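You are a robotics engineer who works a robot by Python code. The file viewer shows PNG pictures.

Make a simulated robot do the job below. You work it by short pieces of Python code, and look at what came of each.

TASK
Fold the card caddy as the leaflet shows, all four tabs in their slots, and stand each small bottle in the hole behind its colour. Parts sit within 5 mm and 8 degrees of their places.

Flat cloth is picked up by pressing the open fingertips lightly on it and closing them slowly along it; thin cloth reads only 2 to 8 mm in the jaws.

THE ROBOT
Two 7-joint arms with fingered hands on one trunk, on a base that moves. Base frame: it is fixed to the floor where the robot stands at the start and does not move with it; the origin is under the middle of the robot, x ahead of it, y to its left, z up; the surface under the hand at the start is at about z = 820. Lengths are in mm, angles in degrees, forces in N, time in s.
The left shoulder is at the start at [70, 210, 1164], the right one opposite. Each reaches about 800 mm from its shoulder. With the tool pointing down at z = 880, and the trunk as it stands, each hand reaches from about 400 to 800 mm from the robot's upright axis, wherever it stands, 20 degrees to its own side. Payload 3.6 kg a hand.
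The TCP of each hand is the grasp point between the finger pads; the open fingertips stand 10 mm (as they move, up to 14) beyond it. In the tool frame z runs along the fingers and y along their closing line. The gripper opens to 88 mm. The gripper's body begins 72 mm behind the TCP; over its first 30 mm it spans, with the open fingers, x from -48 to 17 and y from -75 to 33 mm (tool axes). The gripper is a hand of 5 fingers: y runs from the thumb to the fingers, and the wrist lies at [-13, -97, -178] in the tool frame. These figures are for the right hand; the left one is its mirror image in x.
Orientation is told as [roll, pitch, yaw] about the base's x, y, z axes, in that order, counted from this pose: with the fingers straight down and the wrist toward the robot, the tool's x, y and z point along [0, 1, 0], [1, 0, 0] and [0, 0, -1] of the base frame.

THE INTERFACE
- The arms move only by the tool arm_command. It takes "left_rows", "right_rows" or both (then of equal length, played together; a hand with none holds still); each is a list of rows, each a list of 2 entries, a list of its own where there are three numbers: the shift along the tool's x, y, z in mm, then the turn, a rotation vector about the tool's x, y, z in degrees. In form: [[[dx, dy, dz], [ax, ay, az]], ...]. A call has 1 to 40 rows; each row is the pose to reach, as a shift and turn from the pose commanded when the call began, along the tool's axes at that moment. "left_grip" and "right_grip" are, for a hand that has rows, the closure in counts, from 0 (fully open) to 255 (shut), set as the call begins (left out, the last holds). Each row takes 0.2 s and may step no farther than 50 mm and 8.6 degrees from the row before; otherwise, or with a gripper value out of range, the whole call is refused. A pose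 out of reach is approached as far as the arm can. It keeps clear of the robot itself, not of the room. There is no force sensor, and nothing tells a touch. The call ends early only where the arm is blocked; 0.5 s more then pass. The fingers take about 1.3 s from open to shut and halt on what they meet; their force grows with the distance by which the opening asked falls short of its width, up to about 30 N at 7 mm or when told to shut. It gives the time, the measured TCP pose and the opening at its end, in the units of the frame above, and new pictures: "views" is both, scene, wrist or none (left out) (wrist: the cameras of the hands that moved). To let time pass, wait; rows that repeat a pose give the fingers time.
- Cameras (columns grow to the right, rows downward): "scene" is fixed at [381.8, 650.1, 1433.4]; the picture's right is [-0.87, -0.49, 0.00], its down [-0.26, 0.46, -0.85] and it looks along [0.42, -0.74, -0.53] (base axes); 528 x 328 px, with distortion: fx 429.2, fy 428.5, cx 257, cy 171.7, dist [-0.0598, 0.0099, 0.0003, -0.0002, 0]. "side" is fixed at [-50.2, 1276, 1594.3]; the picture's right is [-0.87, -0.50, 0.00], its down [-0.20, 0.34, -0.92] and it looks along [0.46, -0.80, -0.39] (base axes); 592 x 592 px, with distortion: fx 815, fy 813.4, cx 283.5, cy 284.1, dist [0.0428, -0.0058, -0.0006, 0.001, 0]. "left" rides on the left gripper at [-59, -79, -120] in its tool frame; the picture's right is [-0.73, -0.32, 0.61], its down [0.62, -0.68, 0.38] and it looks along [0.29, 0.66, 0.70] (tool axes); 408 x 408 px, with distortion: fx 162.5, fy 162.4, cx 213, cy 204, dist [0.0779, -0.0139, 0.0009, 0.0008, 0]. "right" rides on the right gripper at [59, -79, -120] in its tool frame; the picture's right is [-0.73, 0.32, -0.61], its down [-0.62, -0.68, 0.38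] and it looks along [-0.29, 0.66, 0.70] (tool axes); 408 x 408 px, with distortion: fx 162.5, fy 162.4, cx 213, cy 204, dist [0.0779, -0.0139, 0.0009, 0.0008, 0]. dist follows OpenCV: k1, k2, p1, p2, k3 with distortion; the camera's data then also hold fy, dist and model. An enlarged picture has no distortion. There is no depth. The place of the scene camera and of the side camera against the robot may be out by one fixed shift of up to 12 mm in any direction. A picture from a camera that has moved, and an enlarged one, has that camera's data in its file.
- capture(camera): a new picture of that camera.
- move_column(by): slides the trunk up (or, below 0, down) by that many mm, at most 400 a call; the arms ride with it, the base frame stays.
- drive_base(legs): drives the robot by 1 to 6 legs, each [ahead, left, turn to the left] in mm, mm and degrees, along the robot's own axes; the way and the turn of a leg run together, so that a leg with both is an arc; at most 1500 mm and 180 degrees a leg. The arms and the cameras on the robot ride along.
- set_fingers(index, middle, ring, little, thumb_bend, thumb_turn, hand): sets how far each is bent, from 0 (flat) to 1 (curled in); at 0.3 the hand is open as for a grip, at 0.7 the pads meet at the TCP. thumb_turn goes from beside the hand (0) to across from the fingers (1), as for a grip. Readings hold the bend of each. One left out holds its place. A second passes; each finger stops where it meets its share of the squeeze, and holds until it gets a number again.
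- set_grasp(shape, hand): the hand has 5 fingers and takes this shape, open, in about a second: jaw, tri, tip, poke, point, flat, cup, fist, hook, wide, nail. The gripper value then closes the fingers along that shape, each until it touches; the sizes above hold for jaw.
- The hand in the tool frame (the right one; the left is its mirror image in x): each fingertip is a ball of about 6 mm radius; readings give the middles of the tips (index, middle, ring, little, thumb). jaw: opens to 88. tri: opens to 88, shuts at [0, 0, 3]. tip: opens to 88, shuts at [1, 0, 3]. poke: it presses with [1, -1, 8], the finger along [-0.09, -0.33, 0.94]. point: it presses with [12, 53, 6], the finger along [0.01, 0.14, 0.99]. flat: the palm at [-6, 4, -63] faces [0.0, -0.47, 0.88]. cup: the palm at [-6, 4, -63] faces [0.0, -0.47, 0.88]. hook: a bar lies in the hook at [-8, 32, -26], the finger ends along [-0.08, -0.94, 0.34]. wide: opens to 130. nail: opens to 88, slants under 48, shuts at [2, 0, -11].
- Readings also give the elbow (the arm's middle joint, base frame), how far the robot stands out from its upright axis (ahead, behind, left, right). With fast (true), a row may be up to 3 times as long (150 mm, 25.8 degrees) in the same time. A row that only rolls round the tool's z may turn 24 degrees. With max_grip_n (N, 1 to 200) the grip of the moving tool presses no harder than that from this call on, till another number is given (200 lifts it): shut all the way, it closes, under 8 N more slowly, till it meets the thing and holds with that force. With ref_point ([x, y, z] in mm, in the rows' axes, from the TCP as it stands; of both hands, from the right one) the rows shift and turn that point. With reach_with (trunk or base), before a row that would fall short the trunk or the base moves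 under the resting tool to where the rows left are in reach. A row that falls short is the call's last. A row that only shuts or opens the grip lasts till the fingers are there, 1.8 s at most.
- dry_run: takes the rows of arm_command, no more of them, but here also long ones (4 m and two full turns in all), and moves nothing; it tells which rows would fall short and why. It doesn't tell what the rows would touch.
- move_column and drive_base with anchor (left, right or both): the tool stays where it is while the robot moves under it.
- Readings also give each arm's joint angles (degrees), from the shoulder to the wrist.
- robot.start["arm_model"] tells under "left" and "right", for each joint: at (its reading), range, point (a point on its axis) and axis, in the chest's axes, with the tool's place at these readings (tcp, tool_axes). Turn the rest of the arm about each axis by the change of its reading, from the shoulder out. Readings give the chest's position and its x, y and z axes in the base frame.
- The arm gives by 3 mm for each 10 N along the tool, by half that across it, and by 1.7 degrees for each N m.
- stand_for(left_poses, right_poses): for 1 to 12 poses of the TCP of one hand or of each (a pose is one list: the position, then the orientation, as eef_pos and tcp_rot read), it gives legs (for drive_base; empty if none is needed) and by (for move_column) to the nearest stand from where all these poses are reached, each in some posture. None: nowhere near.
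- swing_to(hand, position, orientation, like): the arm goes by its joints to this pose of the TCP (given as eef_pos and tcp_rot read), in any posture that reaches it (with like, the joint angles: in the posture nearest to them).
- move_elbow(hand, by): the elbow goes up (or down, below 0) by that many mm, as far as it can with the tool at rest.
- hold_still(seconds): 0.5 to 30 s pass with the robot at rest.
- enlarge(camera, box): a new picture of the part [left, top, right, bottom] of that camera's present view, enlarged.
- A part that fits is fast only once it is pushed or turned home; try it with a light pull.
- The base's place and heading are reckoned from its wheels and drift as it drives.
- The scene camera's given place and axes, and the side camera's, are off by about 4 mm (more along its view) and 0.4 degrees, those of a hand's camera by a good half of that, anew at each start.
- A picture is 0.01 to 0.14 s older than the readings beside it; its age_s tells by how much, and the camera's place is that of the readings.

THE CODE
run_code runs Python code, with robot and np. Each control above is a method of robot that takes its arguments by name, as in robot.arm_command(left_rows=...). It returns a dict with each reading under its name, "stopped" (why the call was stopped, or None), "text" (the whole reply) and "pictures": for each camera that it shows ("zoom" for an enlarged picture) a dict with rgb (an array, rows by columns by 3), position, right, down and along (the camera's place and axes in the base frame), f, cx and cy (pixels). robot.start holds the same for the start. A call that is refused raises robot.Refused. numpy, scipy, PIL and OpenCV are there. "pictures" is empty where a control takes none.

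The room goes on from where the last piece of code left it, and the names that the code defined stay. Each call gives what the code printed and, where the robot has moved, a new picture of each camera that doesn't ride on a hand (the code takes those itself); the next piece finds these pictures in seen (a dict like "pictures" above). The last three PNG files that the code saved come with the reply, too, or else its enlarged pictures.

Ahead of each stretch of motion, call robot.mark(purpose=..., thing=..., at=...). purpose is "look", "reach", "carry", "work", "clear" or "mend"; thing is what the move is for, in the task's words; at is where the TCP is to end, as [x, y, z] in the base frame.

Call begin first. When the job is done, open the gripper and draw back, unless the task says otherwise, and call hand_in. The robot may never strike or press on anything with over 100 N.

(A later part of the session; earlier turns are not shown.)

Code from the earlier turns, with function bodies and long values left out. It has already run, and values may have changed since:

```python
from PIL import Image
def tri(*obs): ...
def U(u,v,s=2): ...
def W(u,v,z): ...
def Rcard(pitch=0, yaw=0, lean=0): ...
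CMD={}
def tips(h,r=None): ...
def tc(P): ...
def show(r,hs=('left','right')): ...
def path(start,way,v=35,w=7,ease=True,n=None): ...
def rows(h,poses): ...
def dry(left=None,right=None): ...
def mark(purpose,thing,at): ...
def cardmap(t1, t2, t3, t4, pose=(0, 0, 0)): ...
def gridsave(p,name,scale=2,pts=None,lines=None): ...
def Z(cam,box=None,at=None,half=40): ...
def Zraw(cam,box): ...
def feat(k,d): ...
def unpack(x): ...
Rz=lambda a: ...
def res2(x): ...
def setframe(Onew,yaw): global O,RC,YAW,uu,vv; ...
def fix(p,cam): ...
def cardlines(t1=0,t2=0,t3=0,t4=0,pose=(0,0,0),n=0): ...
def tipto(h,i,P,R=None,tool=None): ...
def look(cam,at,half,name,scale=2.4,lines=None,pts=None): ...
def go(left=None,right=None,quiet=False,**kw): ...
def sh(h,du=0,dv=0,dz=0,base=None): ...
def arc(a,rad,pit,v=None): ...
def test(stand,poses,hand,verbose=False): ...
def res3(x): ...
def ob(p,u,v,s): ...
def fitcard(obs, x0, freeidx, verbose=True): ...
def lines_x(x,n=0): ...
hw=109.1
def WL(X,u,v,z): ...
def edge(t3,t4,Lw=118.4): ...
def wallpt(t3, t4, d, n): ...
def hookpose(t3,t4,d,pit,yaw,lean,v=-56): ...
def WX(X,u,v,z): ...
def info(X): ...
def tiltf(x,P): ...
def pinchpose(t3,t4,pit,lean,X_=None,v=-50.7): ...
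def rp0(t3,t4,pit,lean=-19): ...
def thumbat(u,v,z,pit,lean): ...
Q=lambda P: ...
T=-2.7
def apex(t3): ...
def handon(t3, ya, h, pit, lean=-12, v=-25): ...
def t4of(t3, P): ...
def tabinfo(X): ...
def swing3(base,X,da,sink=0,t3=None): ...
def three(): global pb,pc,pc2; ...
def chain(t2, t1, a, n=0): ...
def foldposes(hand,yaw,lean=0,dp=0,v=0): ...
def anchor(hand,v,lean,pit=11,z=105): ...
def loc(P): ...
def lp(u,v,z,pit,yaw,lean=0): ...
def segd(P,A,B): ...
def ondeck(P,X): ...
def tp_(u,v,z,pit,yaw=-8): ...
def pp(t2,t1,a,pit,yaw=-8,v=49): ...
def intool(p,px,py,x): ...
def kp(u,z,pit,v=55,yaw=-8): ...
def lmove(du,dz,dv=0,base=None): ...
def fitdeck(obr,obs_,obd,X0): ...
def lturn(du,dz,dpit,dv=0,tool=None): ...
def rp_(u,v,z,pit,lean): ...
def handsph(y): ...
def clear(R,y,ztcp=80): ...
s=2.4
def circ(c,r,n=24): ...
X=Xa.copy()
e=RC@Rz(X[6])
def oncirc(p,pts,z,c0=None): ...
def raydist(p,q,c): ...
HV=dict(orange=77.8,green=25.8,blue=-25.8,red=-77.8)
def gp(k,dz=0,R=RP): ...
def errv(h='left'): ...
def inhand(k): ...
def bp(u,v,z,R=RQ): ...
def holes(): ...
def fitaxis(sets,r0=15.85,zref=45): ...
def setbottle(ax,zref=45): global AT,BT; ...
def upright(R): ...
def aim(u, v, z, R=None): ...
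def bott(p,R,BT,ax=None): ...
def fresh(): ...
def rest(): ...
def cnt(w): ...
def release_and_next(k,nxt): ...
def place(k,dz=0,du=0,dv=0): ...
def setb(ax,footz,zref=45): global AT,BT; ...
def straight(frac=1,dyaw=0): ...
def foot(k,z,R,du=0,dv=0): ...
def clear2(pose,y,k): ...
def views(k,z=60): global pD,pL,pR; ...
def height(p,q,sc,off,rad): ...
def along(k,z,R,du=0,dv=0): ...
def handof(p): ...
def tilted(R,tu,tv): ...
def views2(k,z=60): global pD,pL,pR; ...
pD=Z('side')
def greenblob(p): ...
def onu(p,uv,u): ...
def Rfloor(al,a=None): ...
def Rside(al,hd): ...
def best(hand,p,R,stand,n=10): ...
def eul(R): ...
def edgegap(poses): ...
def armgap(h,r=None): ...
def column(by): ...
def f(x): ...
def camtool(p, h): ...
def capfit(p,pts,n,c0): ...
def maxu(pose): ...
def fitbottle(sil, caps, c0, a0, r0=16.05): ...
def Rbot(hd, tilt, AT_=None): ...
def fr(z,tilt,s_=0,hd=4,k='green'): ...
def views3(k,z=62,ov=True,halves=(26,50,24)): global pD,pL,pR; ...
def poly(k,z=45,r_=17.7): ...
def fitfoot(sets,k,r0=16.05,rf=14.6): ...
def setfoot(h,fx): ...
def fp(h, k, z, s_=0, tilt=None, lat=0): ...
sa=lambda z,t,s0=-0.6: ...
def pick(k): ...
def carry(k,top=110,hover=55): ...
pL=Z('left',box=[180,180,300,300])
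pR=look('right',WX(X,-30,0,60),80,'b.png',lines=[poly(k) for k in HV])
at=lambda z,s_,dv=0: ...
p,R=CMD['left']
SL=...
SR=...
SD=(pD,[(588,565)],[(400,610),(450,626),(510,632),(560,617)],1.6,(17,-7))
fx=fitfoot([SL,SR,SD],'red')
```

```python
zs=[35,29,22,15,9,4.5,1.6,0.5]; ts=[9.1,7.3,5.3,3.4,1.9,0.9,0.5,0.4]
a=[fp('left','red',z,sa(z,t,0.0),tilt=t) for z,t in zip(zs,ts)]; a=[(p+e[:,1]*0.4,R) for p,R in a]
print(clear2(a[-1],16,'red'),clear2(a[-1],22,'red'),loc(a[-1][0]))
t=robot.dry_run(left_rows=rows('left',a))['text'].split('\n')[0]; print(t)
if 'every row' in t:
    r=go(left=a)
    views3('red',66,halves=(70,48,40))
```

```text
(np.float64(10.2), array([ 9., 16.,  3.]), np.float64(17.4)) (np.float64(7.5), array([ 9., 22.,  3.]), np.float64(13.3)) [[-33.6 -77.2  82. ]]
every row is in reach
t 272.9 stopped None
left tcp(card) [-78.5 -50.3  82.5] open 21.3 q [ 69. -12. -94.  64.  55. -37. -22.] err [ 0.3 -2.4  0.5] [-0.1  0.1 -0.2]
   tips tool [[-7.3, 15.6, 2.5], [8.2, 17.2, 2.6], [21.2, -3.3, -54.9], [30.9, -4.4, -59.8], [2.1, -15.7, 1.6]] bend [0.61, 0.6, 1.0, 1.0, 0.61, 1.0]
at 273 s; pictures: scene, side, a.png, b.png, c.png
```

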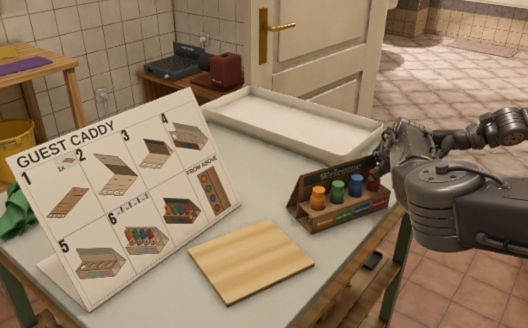

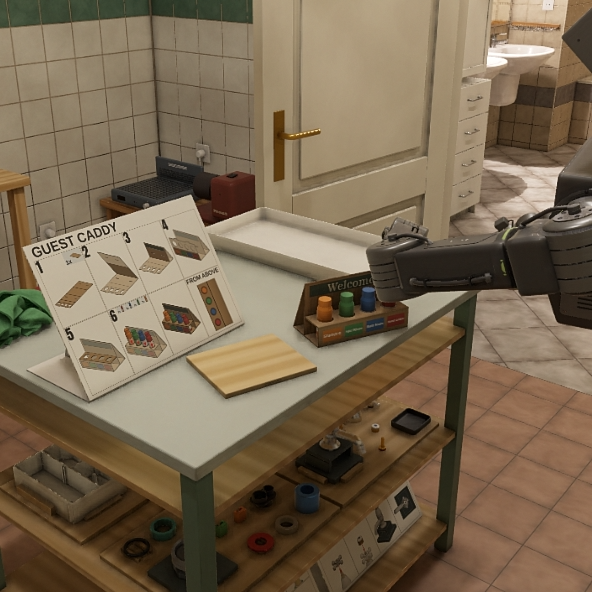

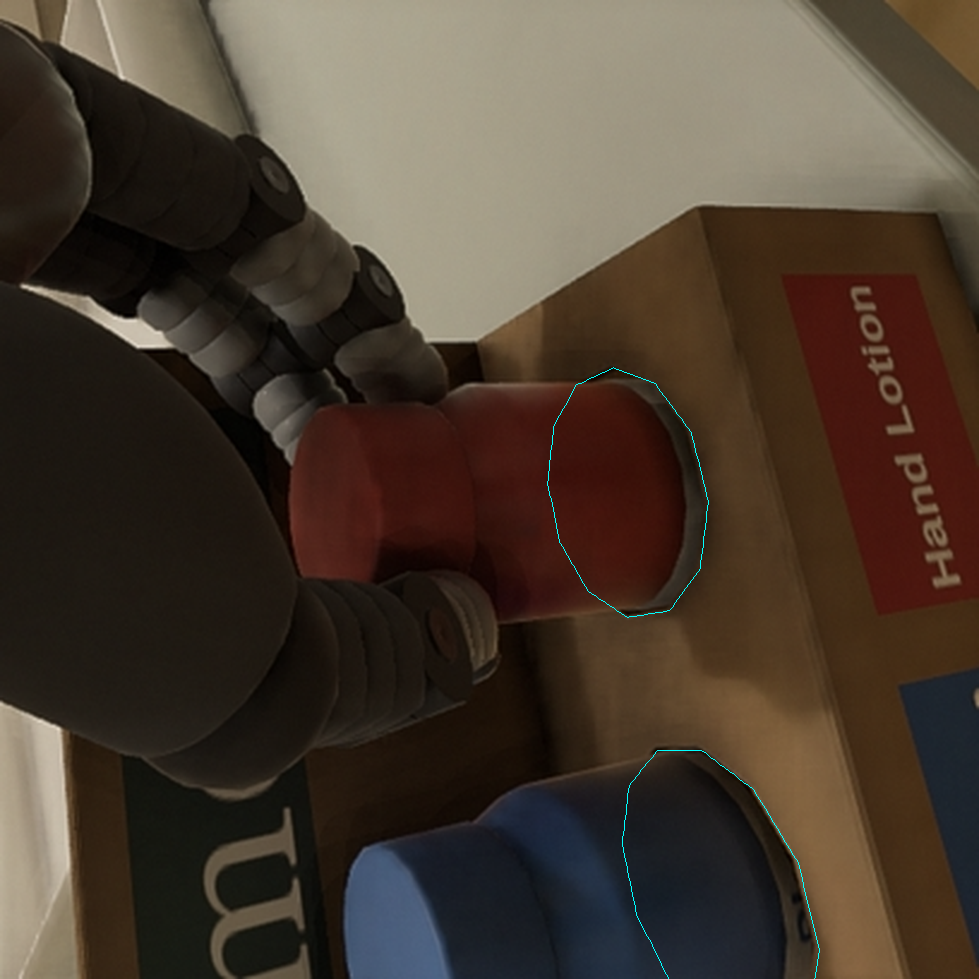

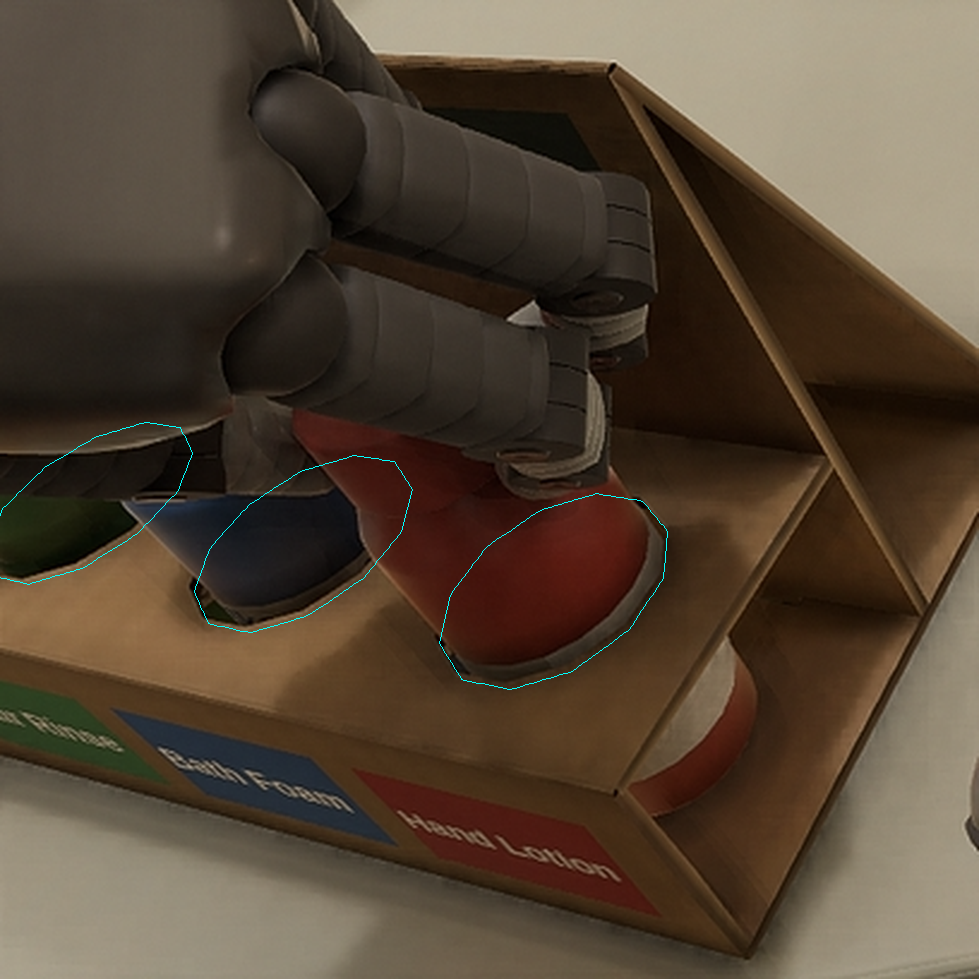

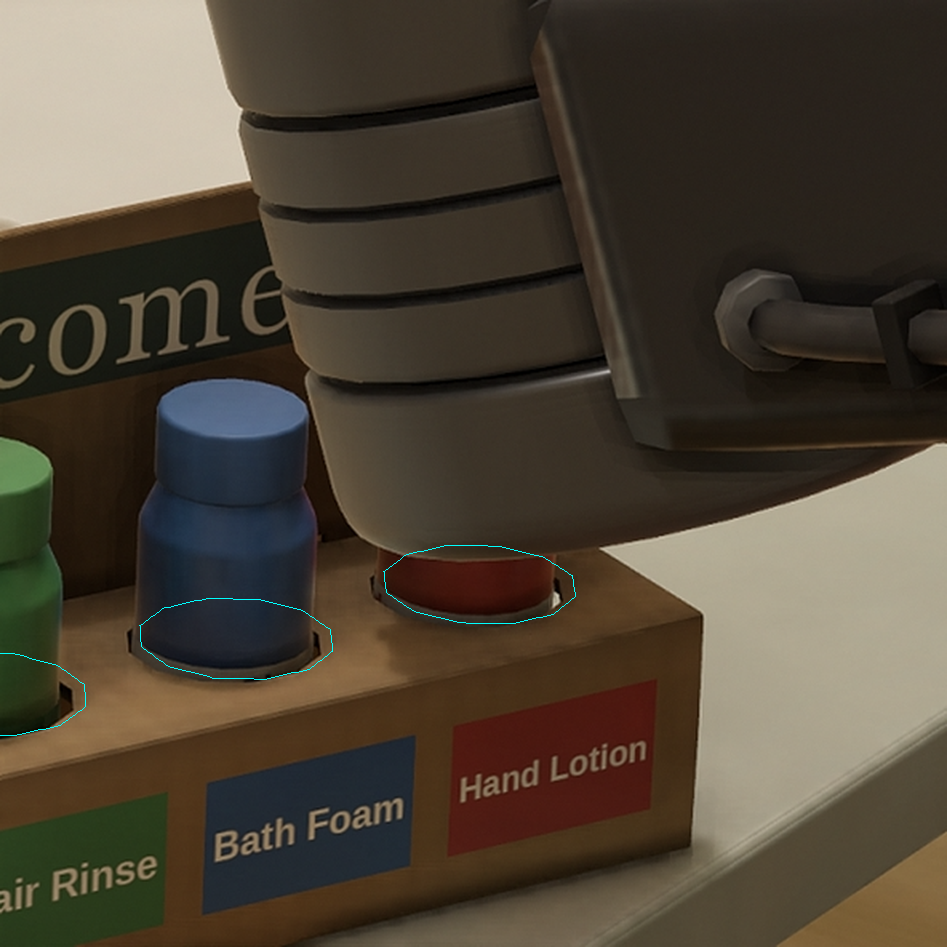

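```python
p,R=CMD['left']; Lend=(W(-95,175,235),Rcard(0,X[6]-52,-20))
mark('clear','red bottle',Lend[0])
r=go(left=[(p,R)],left_grip=cnt(33))
r=go(left=path(CMD['left'],[(p+[0,0,30]-e[:,0]*2,R),(p+[0,0,62]+e[:,1]*12-e[:,0]*14,R)],v=26),quiet=True)
a=path(CMD['left'],[Lend],v=34)
b=path(CMD['right'],[rp_(-52,-235,150,0,-50)],n=len(a))
t=robot.dry_run(left_rows=rows('left',a),right_rows=rows('right',b))['text'].split('\n')[0]; print(t); assert 'every row' in t
r=go(left=a,right=b,left_grip=0,right_grip=0)
c0=WX(X,-15,0,55)
pL=look('left',c0,75,'a.png'); pR=look('right',c0,70,'b.png'); pD=look('side',c0,66,'c.png')
```

```text
t 274.6 stopped None
left tcp(card) [-79.1 -50.   81.5] open 32.7 q [ 69. -12. -94.  64.  55. -37. -22.] err [-0.3 -2.1 -0.5] [-0.1  0.1 -0.2]
   tips tool [[-7.2, 22.2, 3.6], [8.1, 21.9, 2.8], [21.7, -6.1, -48.4], [30.9, -6.0, -55.2], [0.2, -23.4, 2.0]] bend [0.55, 0.55, 0.97, 0.99, 0.55, 1.0]
every row is in reach
t 278.3 stopped None
left tcp(card) [-94.7 176.3 232.7] open 82.8 q [ 84.  26. -81.  98.  79. -56. -22.] err [ 0.3  1.3 -2.3] [-0.1  0.2 -0.3]
   tips tool [[-6.8, 50.1, 2.7], [9.3, 50.0, 3.6], [20.5, -6.0, -47.2], [30.0, -6.9, -51.8], [-0.1, -49.8, 0.7]] bend [0.3, 0.3, 0.95, 0.96, 0.35, 0.98]
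right tcp(card) [-155.2 -186.9  148.3] open 82.0 q [-68.  58.  45. 129.  53. -19.  76.] err [ 0.1  0.2 -1.7] [ 0.  -0.  -0.2]
   tips tool [[7.3, 49.4, 1.6], [-6.9, 49.4, 3.1], [-20.8, -5.6, -47.4], [-30.0, -7.0, -51.6], [0.5, -48.9, 1.0]] bend [0.31, 0.3, 0.95, 0.96, 0.33, 0.97]
at 278 s; pictures: scene, side, a.png, b.png, c.png
```

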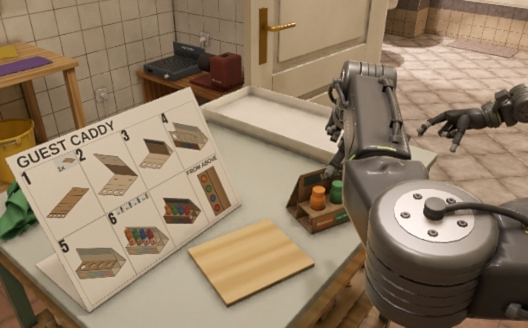

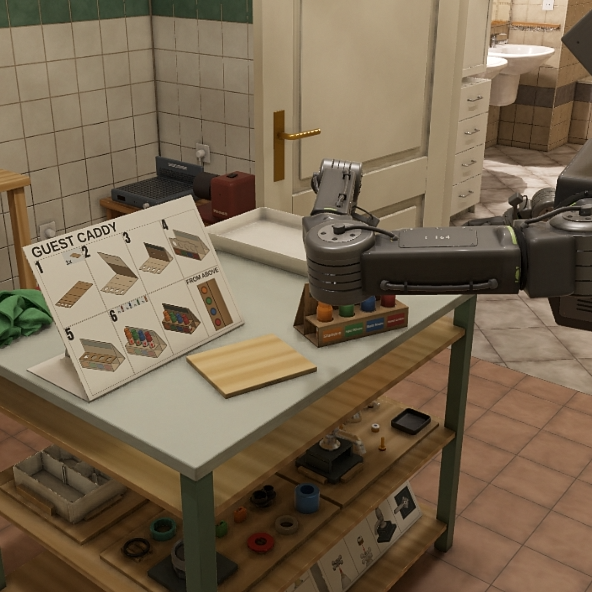

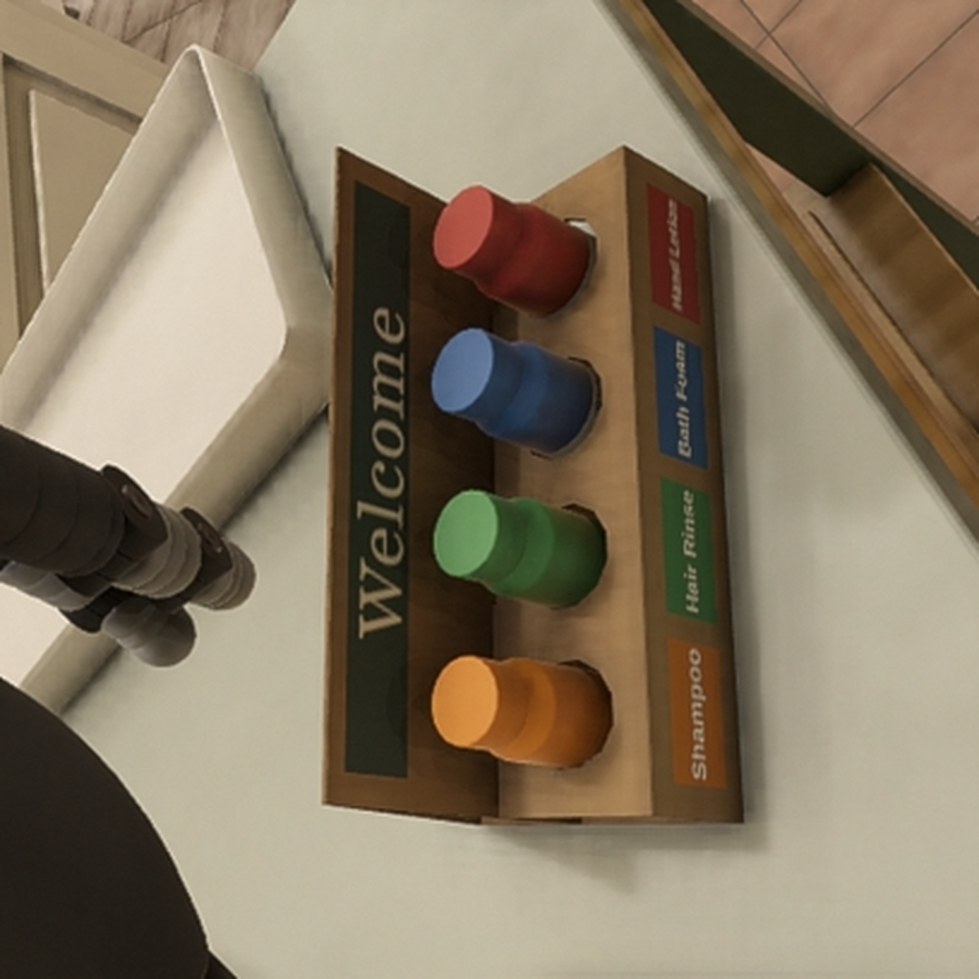

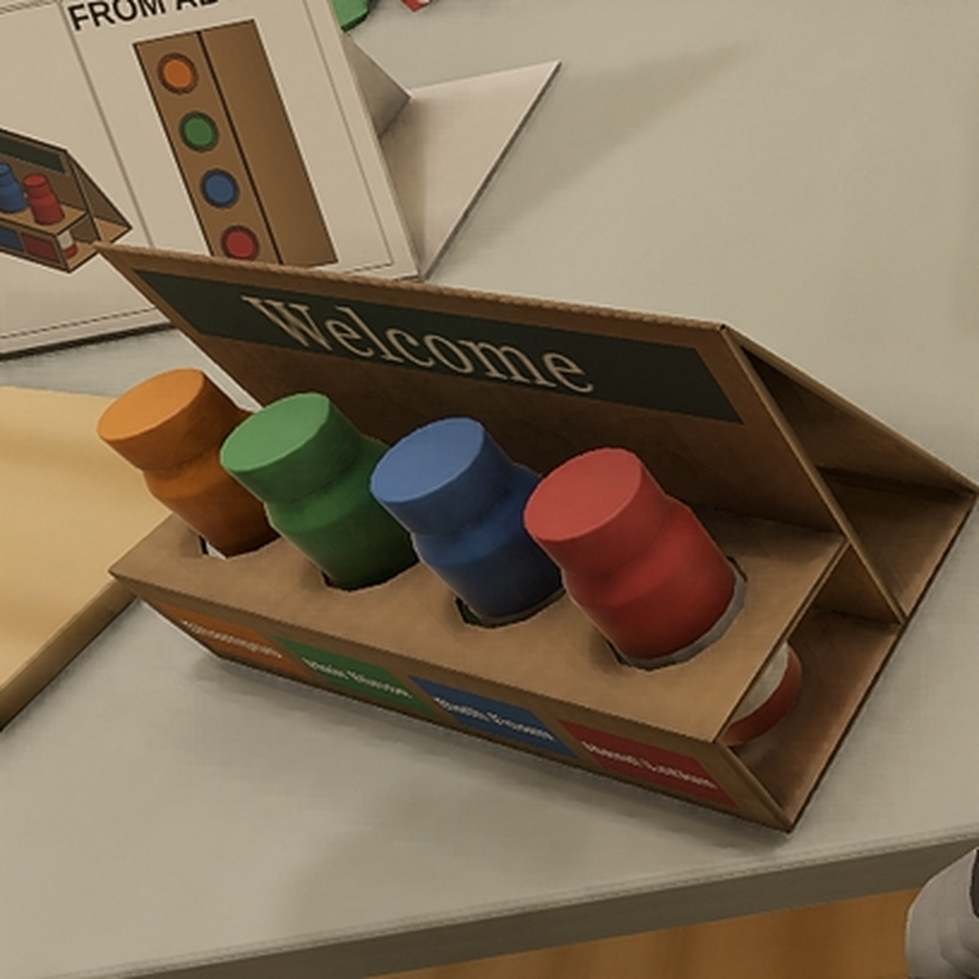

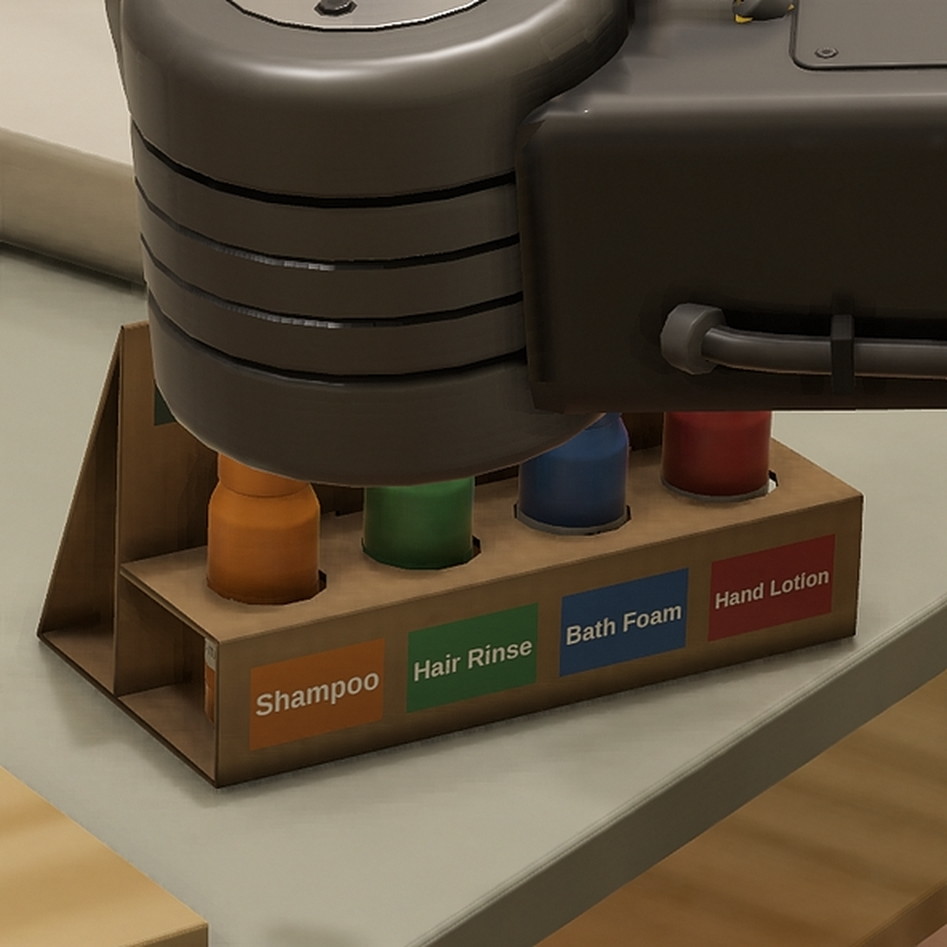

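```python
for k,ql,qr in[('orange',(465,701),(149,406)),('green',(466,534),(275,435)),('blue',(463,371),(428,461)),('red',(464,227),(584,495))]:
    P,res=tri((pL,U(*ql,2.4)),(pR,U(*qr,2.4))); print(k,(loc(P)[0]-[-30.3,HV[k],90.4]).round(1),res)
obs=[(*ob(pL,652,817,s),(-104.95,hw,T)),(*ob(pL,744,823,s),(-59.1,hw,T)),(*ob(pL,624,146,s),(-104.95,-hw,T)),(*ob(pL,708,197,s),(-59.1,-hw,T)),(*ob(pL,338,146,s),(179.7,-hw,T)),(*ob(pL,323,804,s),(179.7,hw,T)),
     (*ob(pR,720,741,s),(-104.95,-hw,T)),(*ob(pR,791,832,s),(-59.1,-hw,T)),(*ob(pR,723,323,s),(179.7,-hw,T)),(*ob(pR,108,573,s),(-104.95,hw,T)),(*ob(pR,842,535,s),(-162.9,-hw,T))]
fitcard(obs,X,[0,1,2,3,4,5,6,8])
p1=look('right',WX(X,0,-105,25),26,'a.png'); p2=look('side',WX(X,-5,105,25),26,'b.png')
a0=np.asarray(robot.start['pictures']['side']['rgb']); a1=np.asarray(robot.capture(camera='side')['pictures']['side']['rgb'])
Image.fromarray(np.hstack([a0[170:],a1[170:]]).astype(np.uint8)).resize((1776,633),Image.LANCZOS).save('c.png')
```

```text
orange [ 1.2  1.  -0.8] [0.7, 0.7]
green [ 0.8  1.7 -1.1] [0.6, 0.6]
blue [ 1.9 -0.4 -0.9] [1.0, 1.0]
red [ 1.3  1.6 -0.8] [1.1, 1.1]
t1,t2,t3,t4,u,v,yaw,tilt,dz [ 88.3  89.8 111.6 161.1 -17.5  10.9 -21.8   0.   -1.3   0. ] res mm [1.7 0.9 1.9 1.2 1.7 0.5 2.  2.3 2.1 0.8 0.1]
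at 278 s; pictures: a.png, b.png, c.png
```

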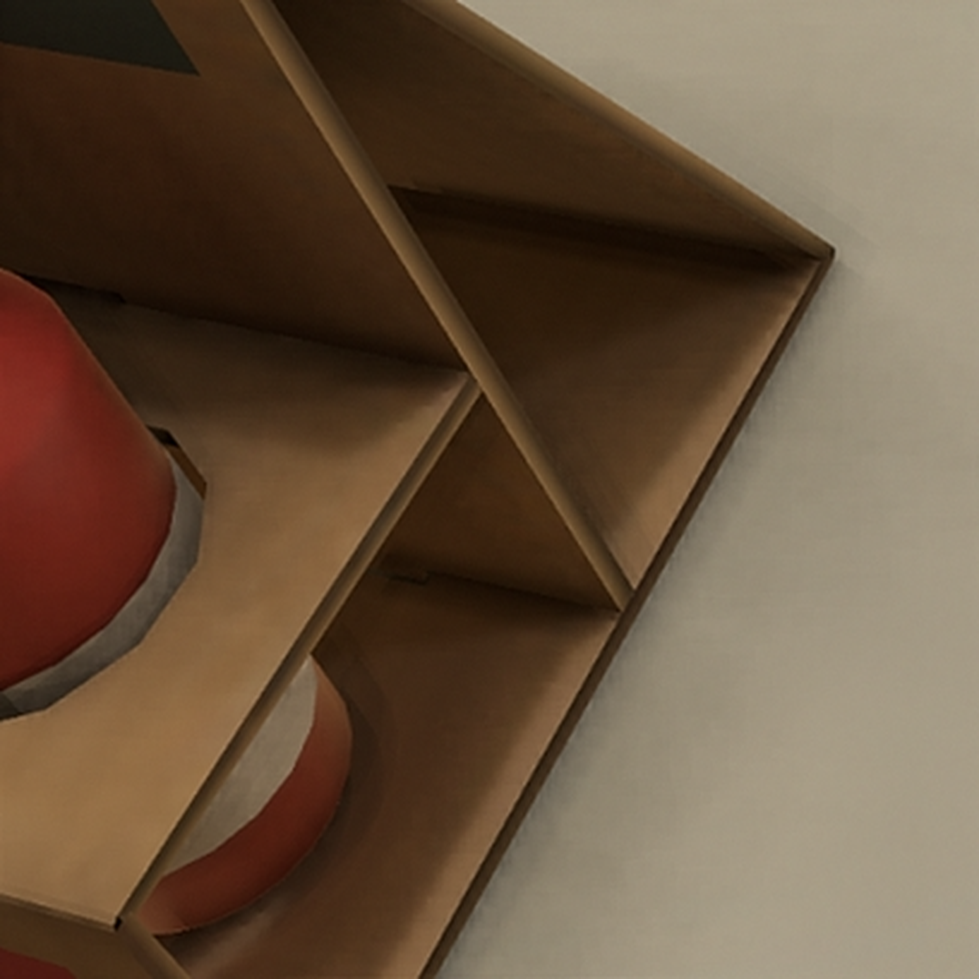

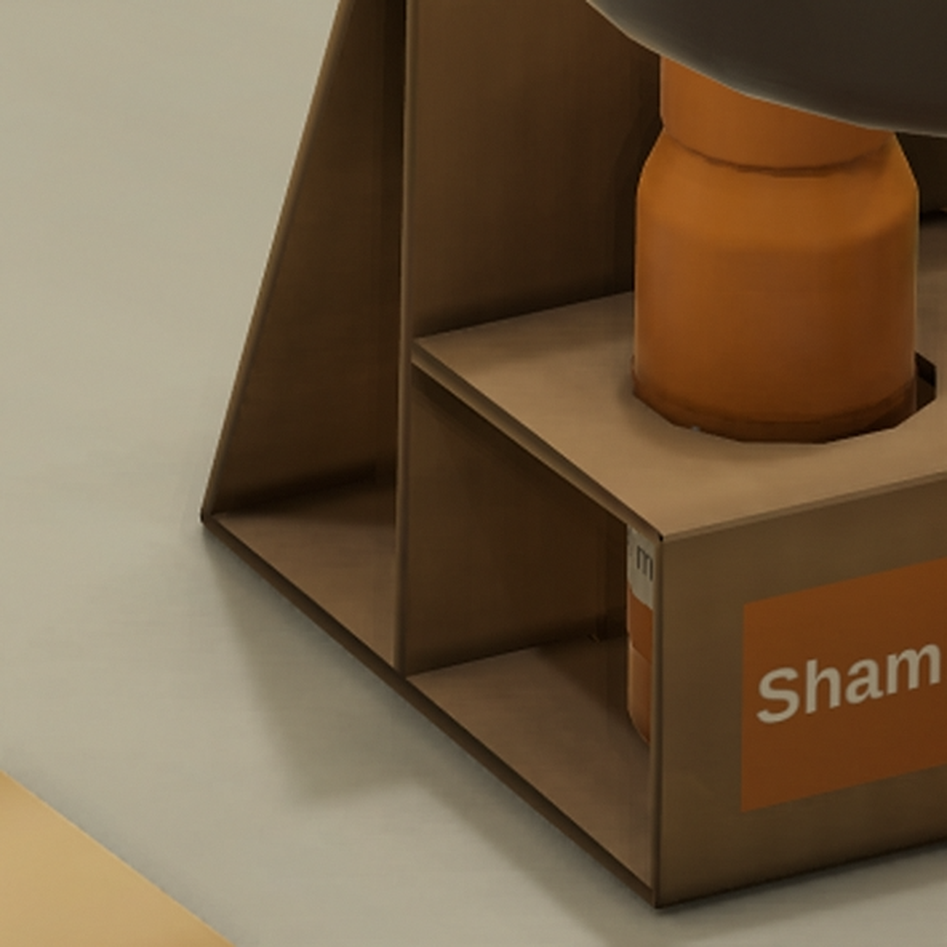

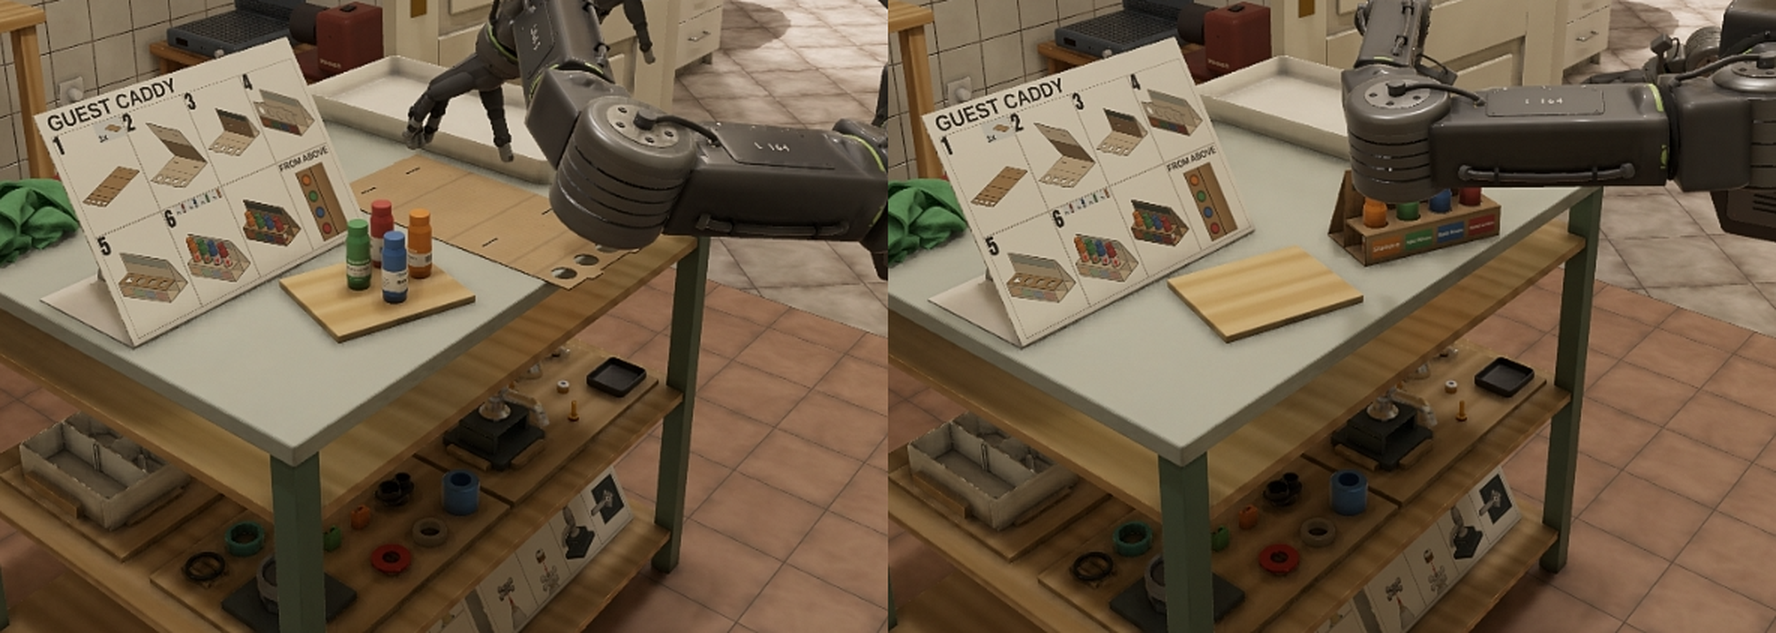

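Request:
hand_in()

```text
Handed in.
```

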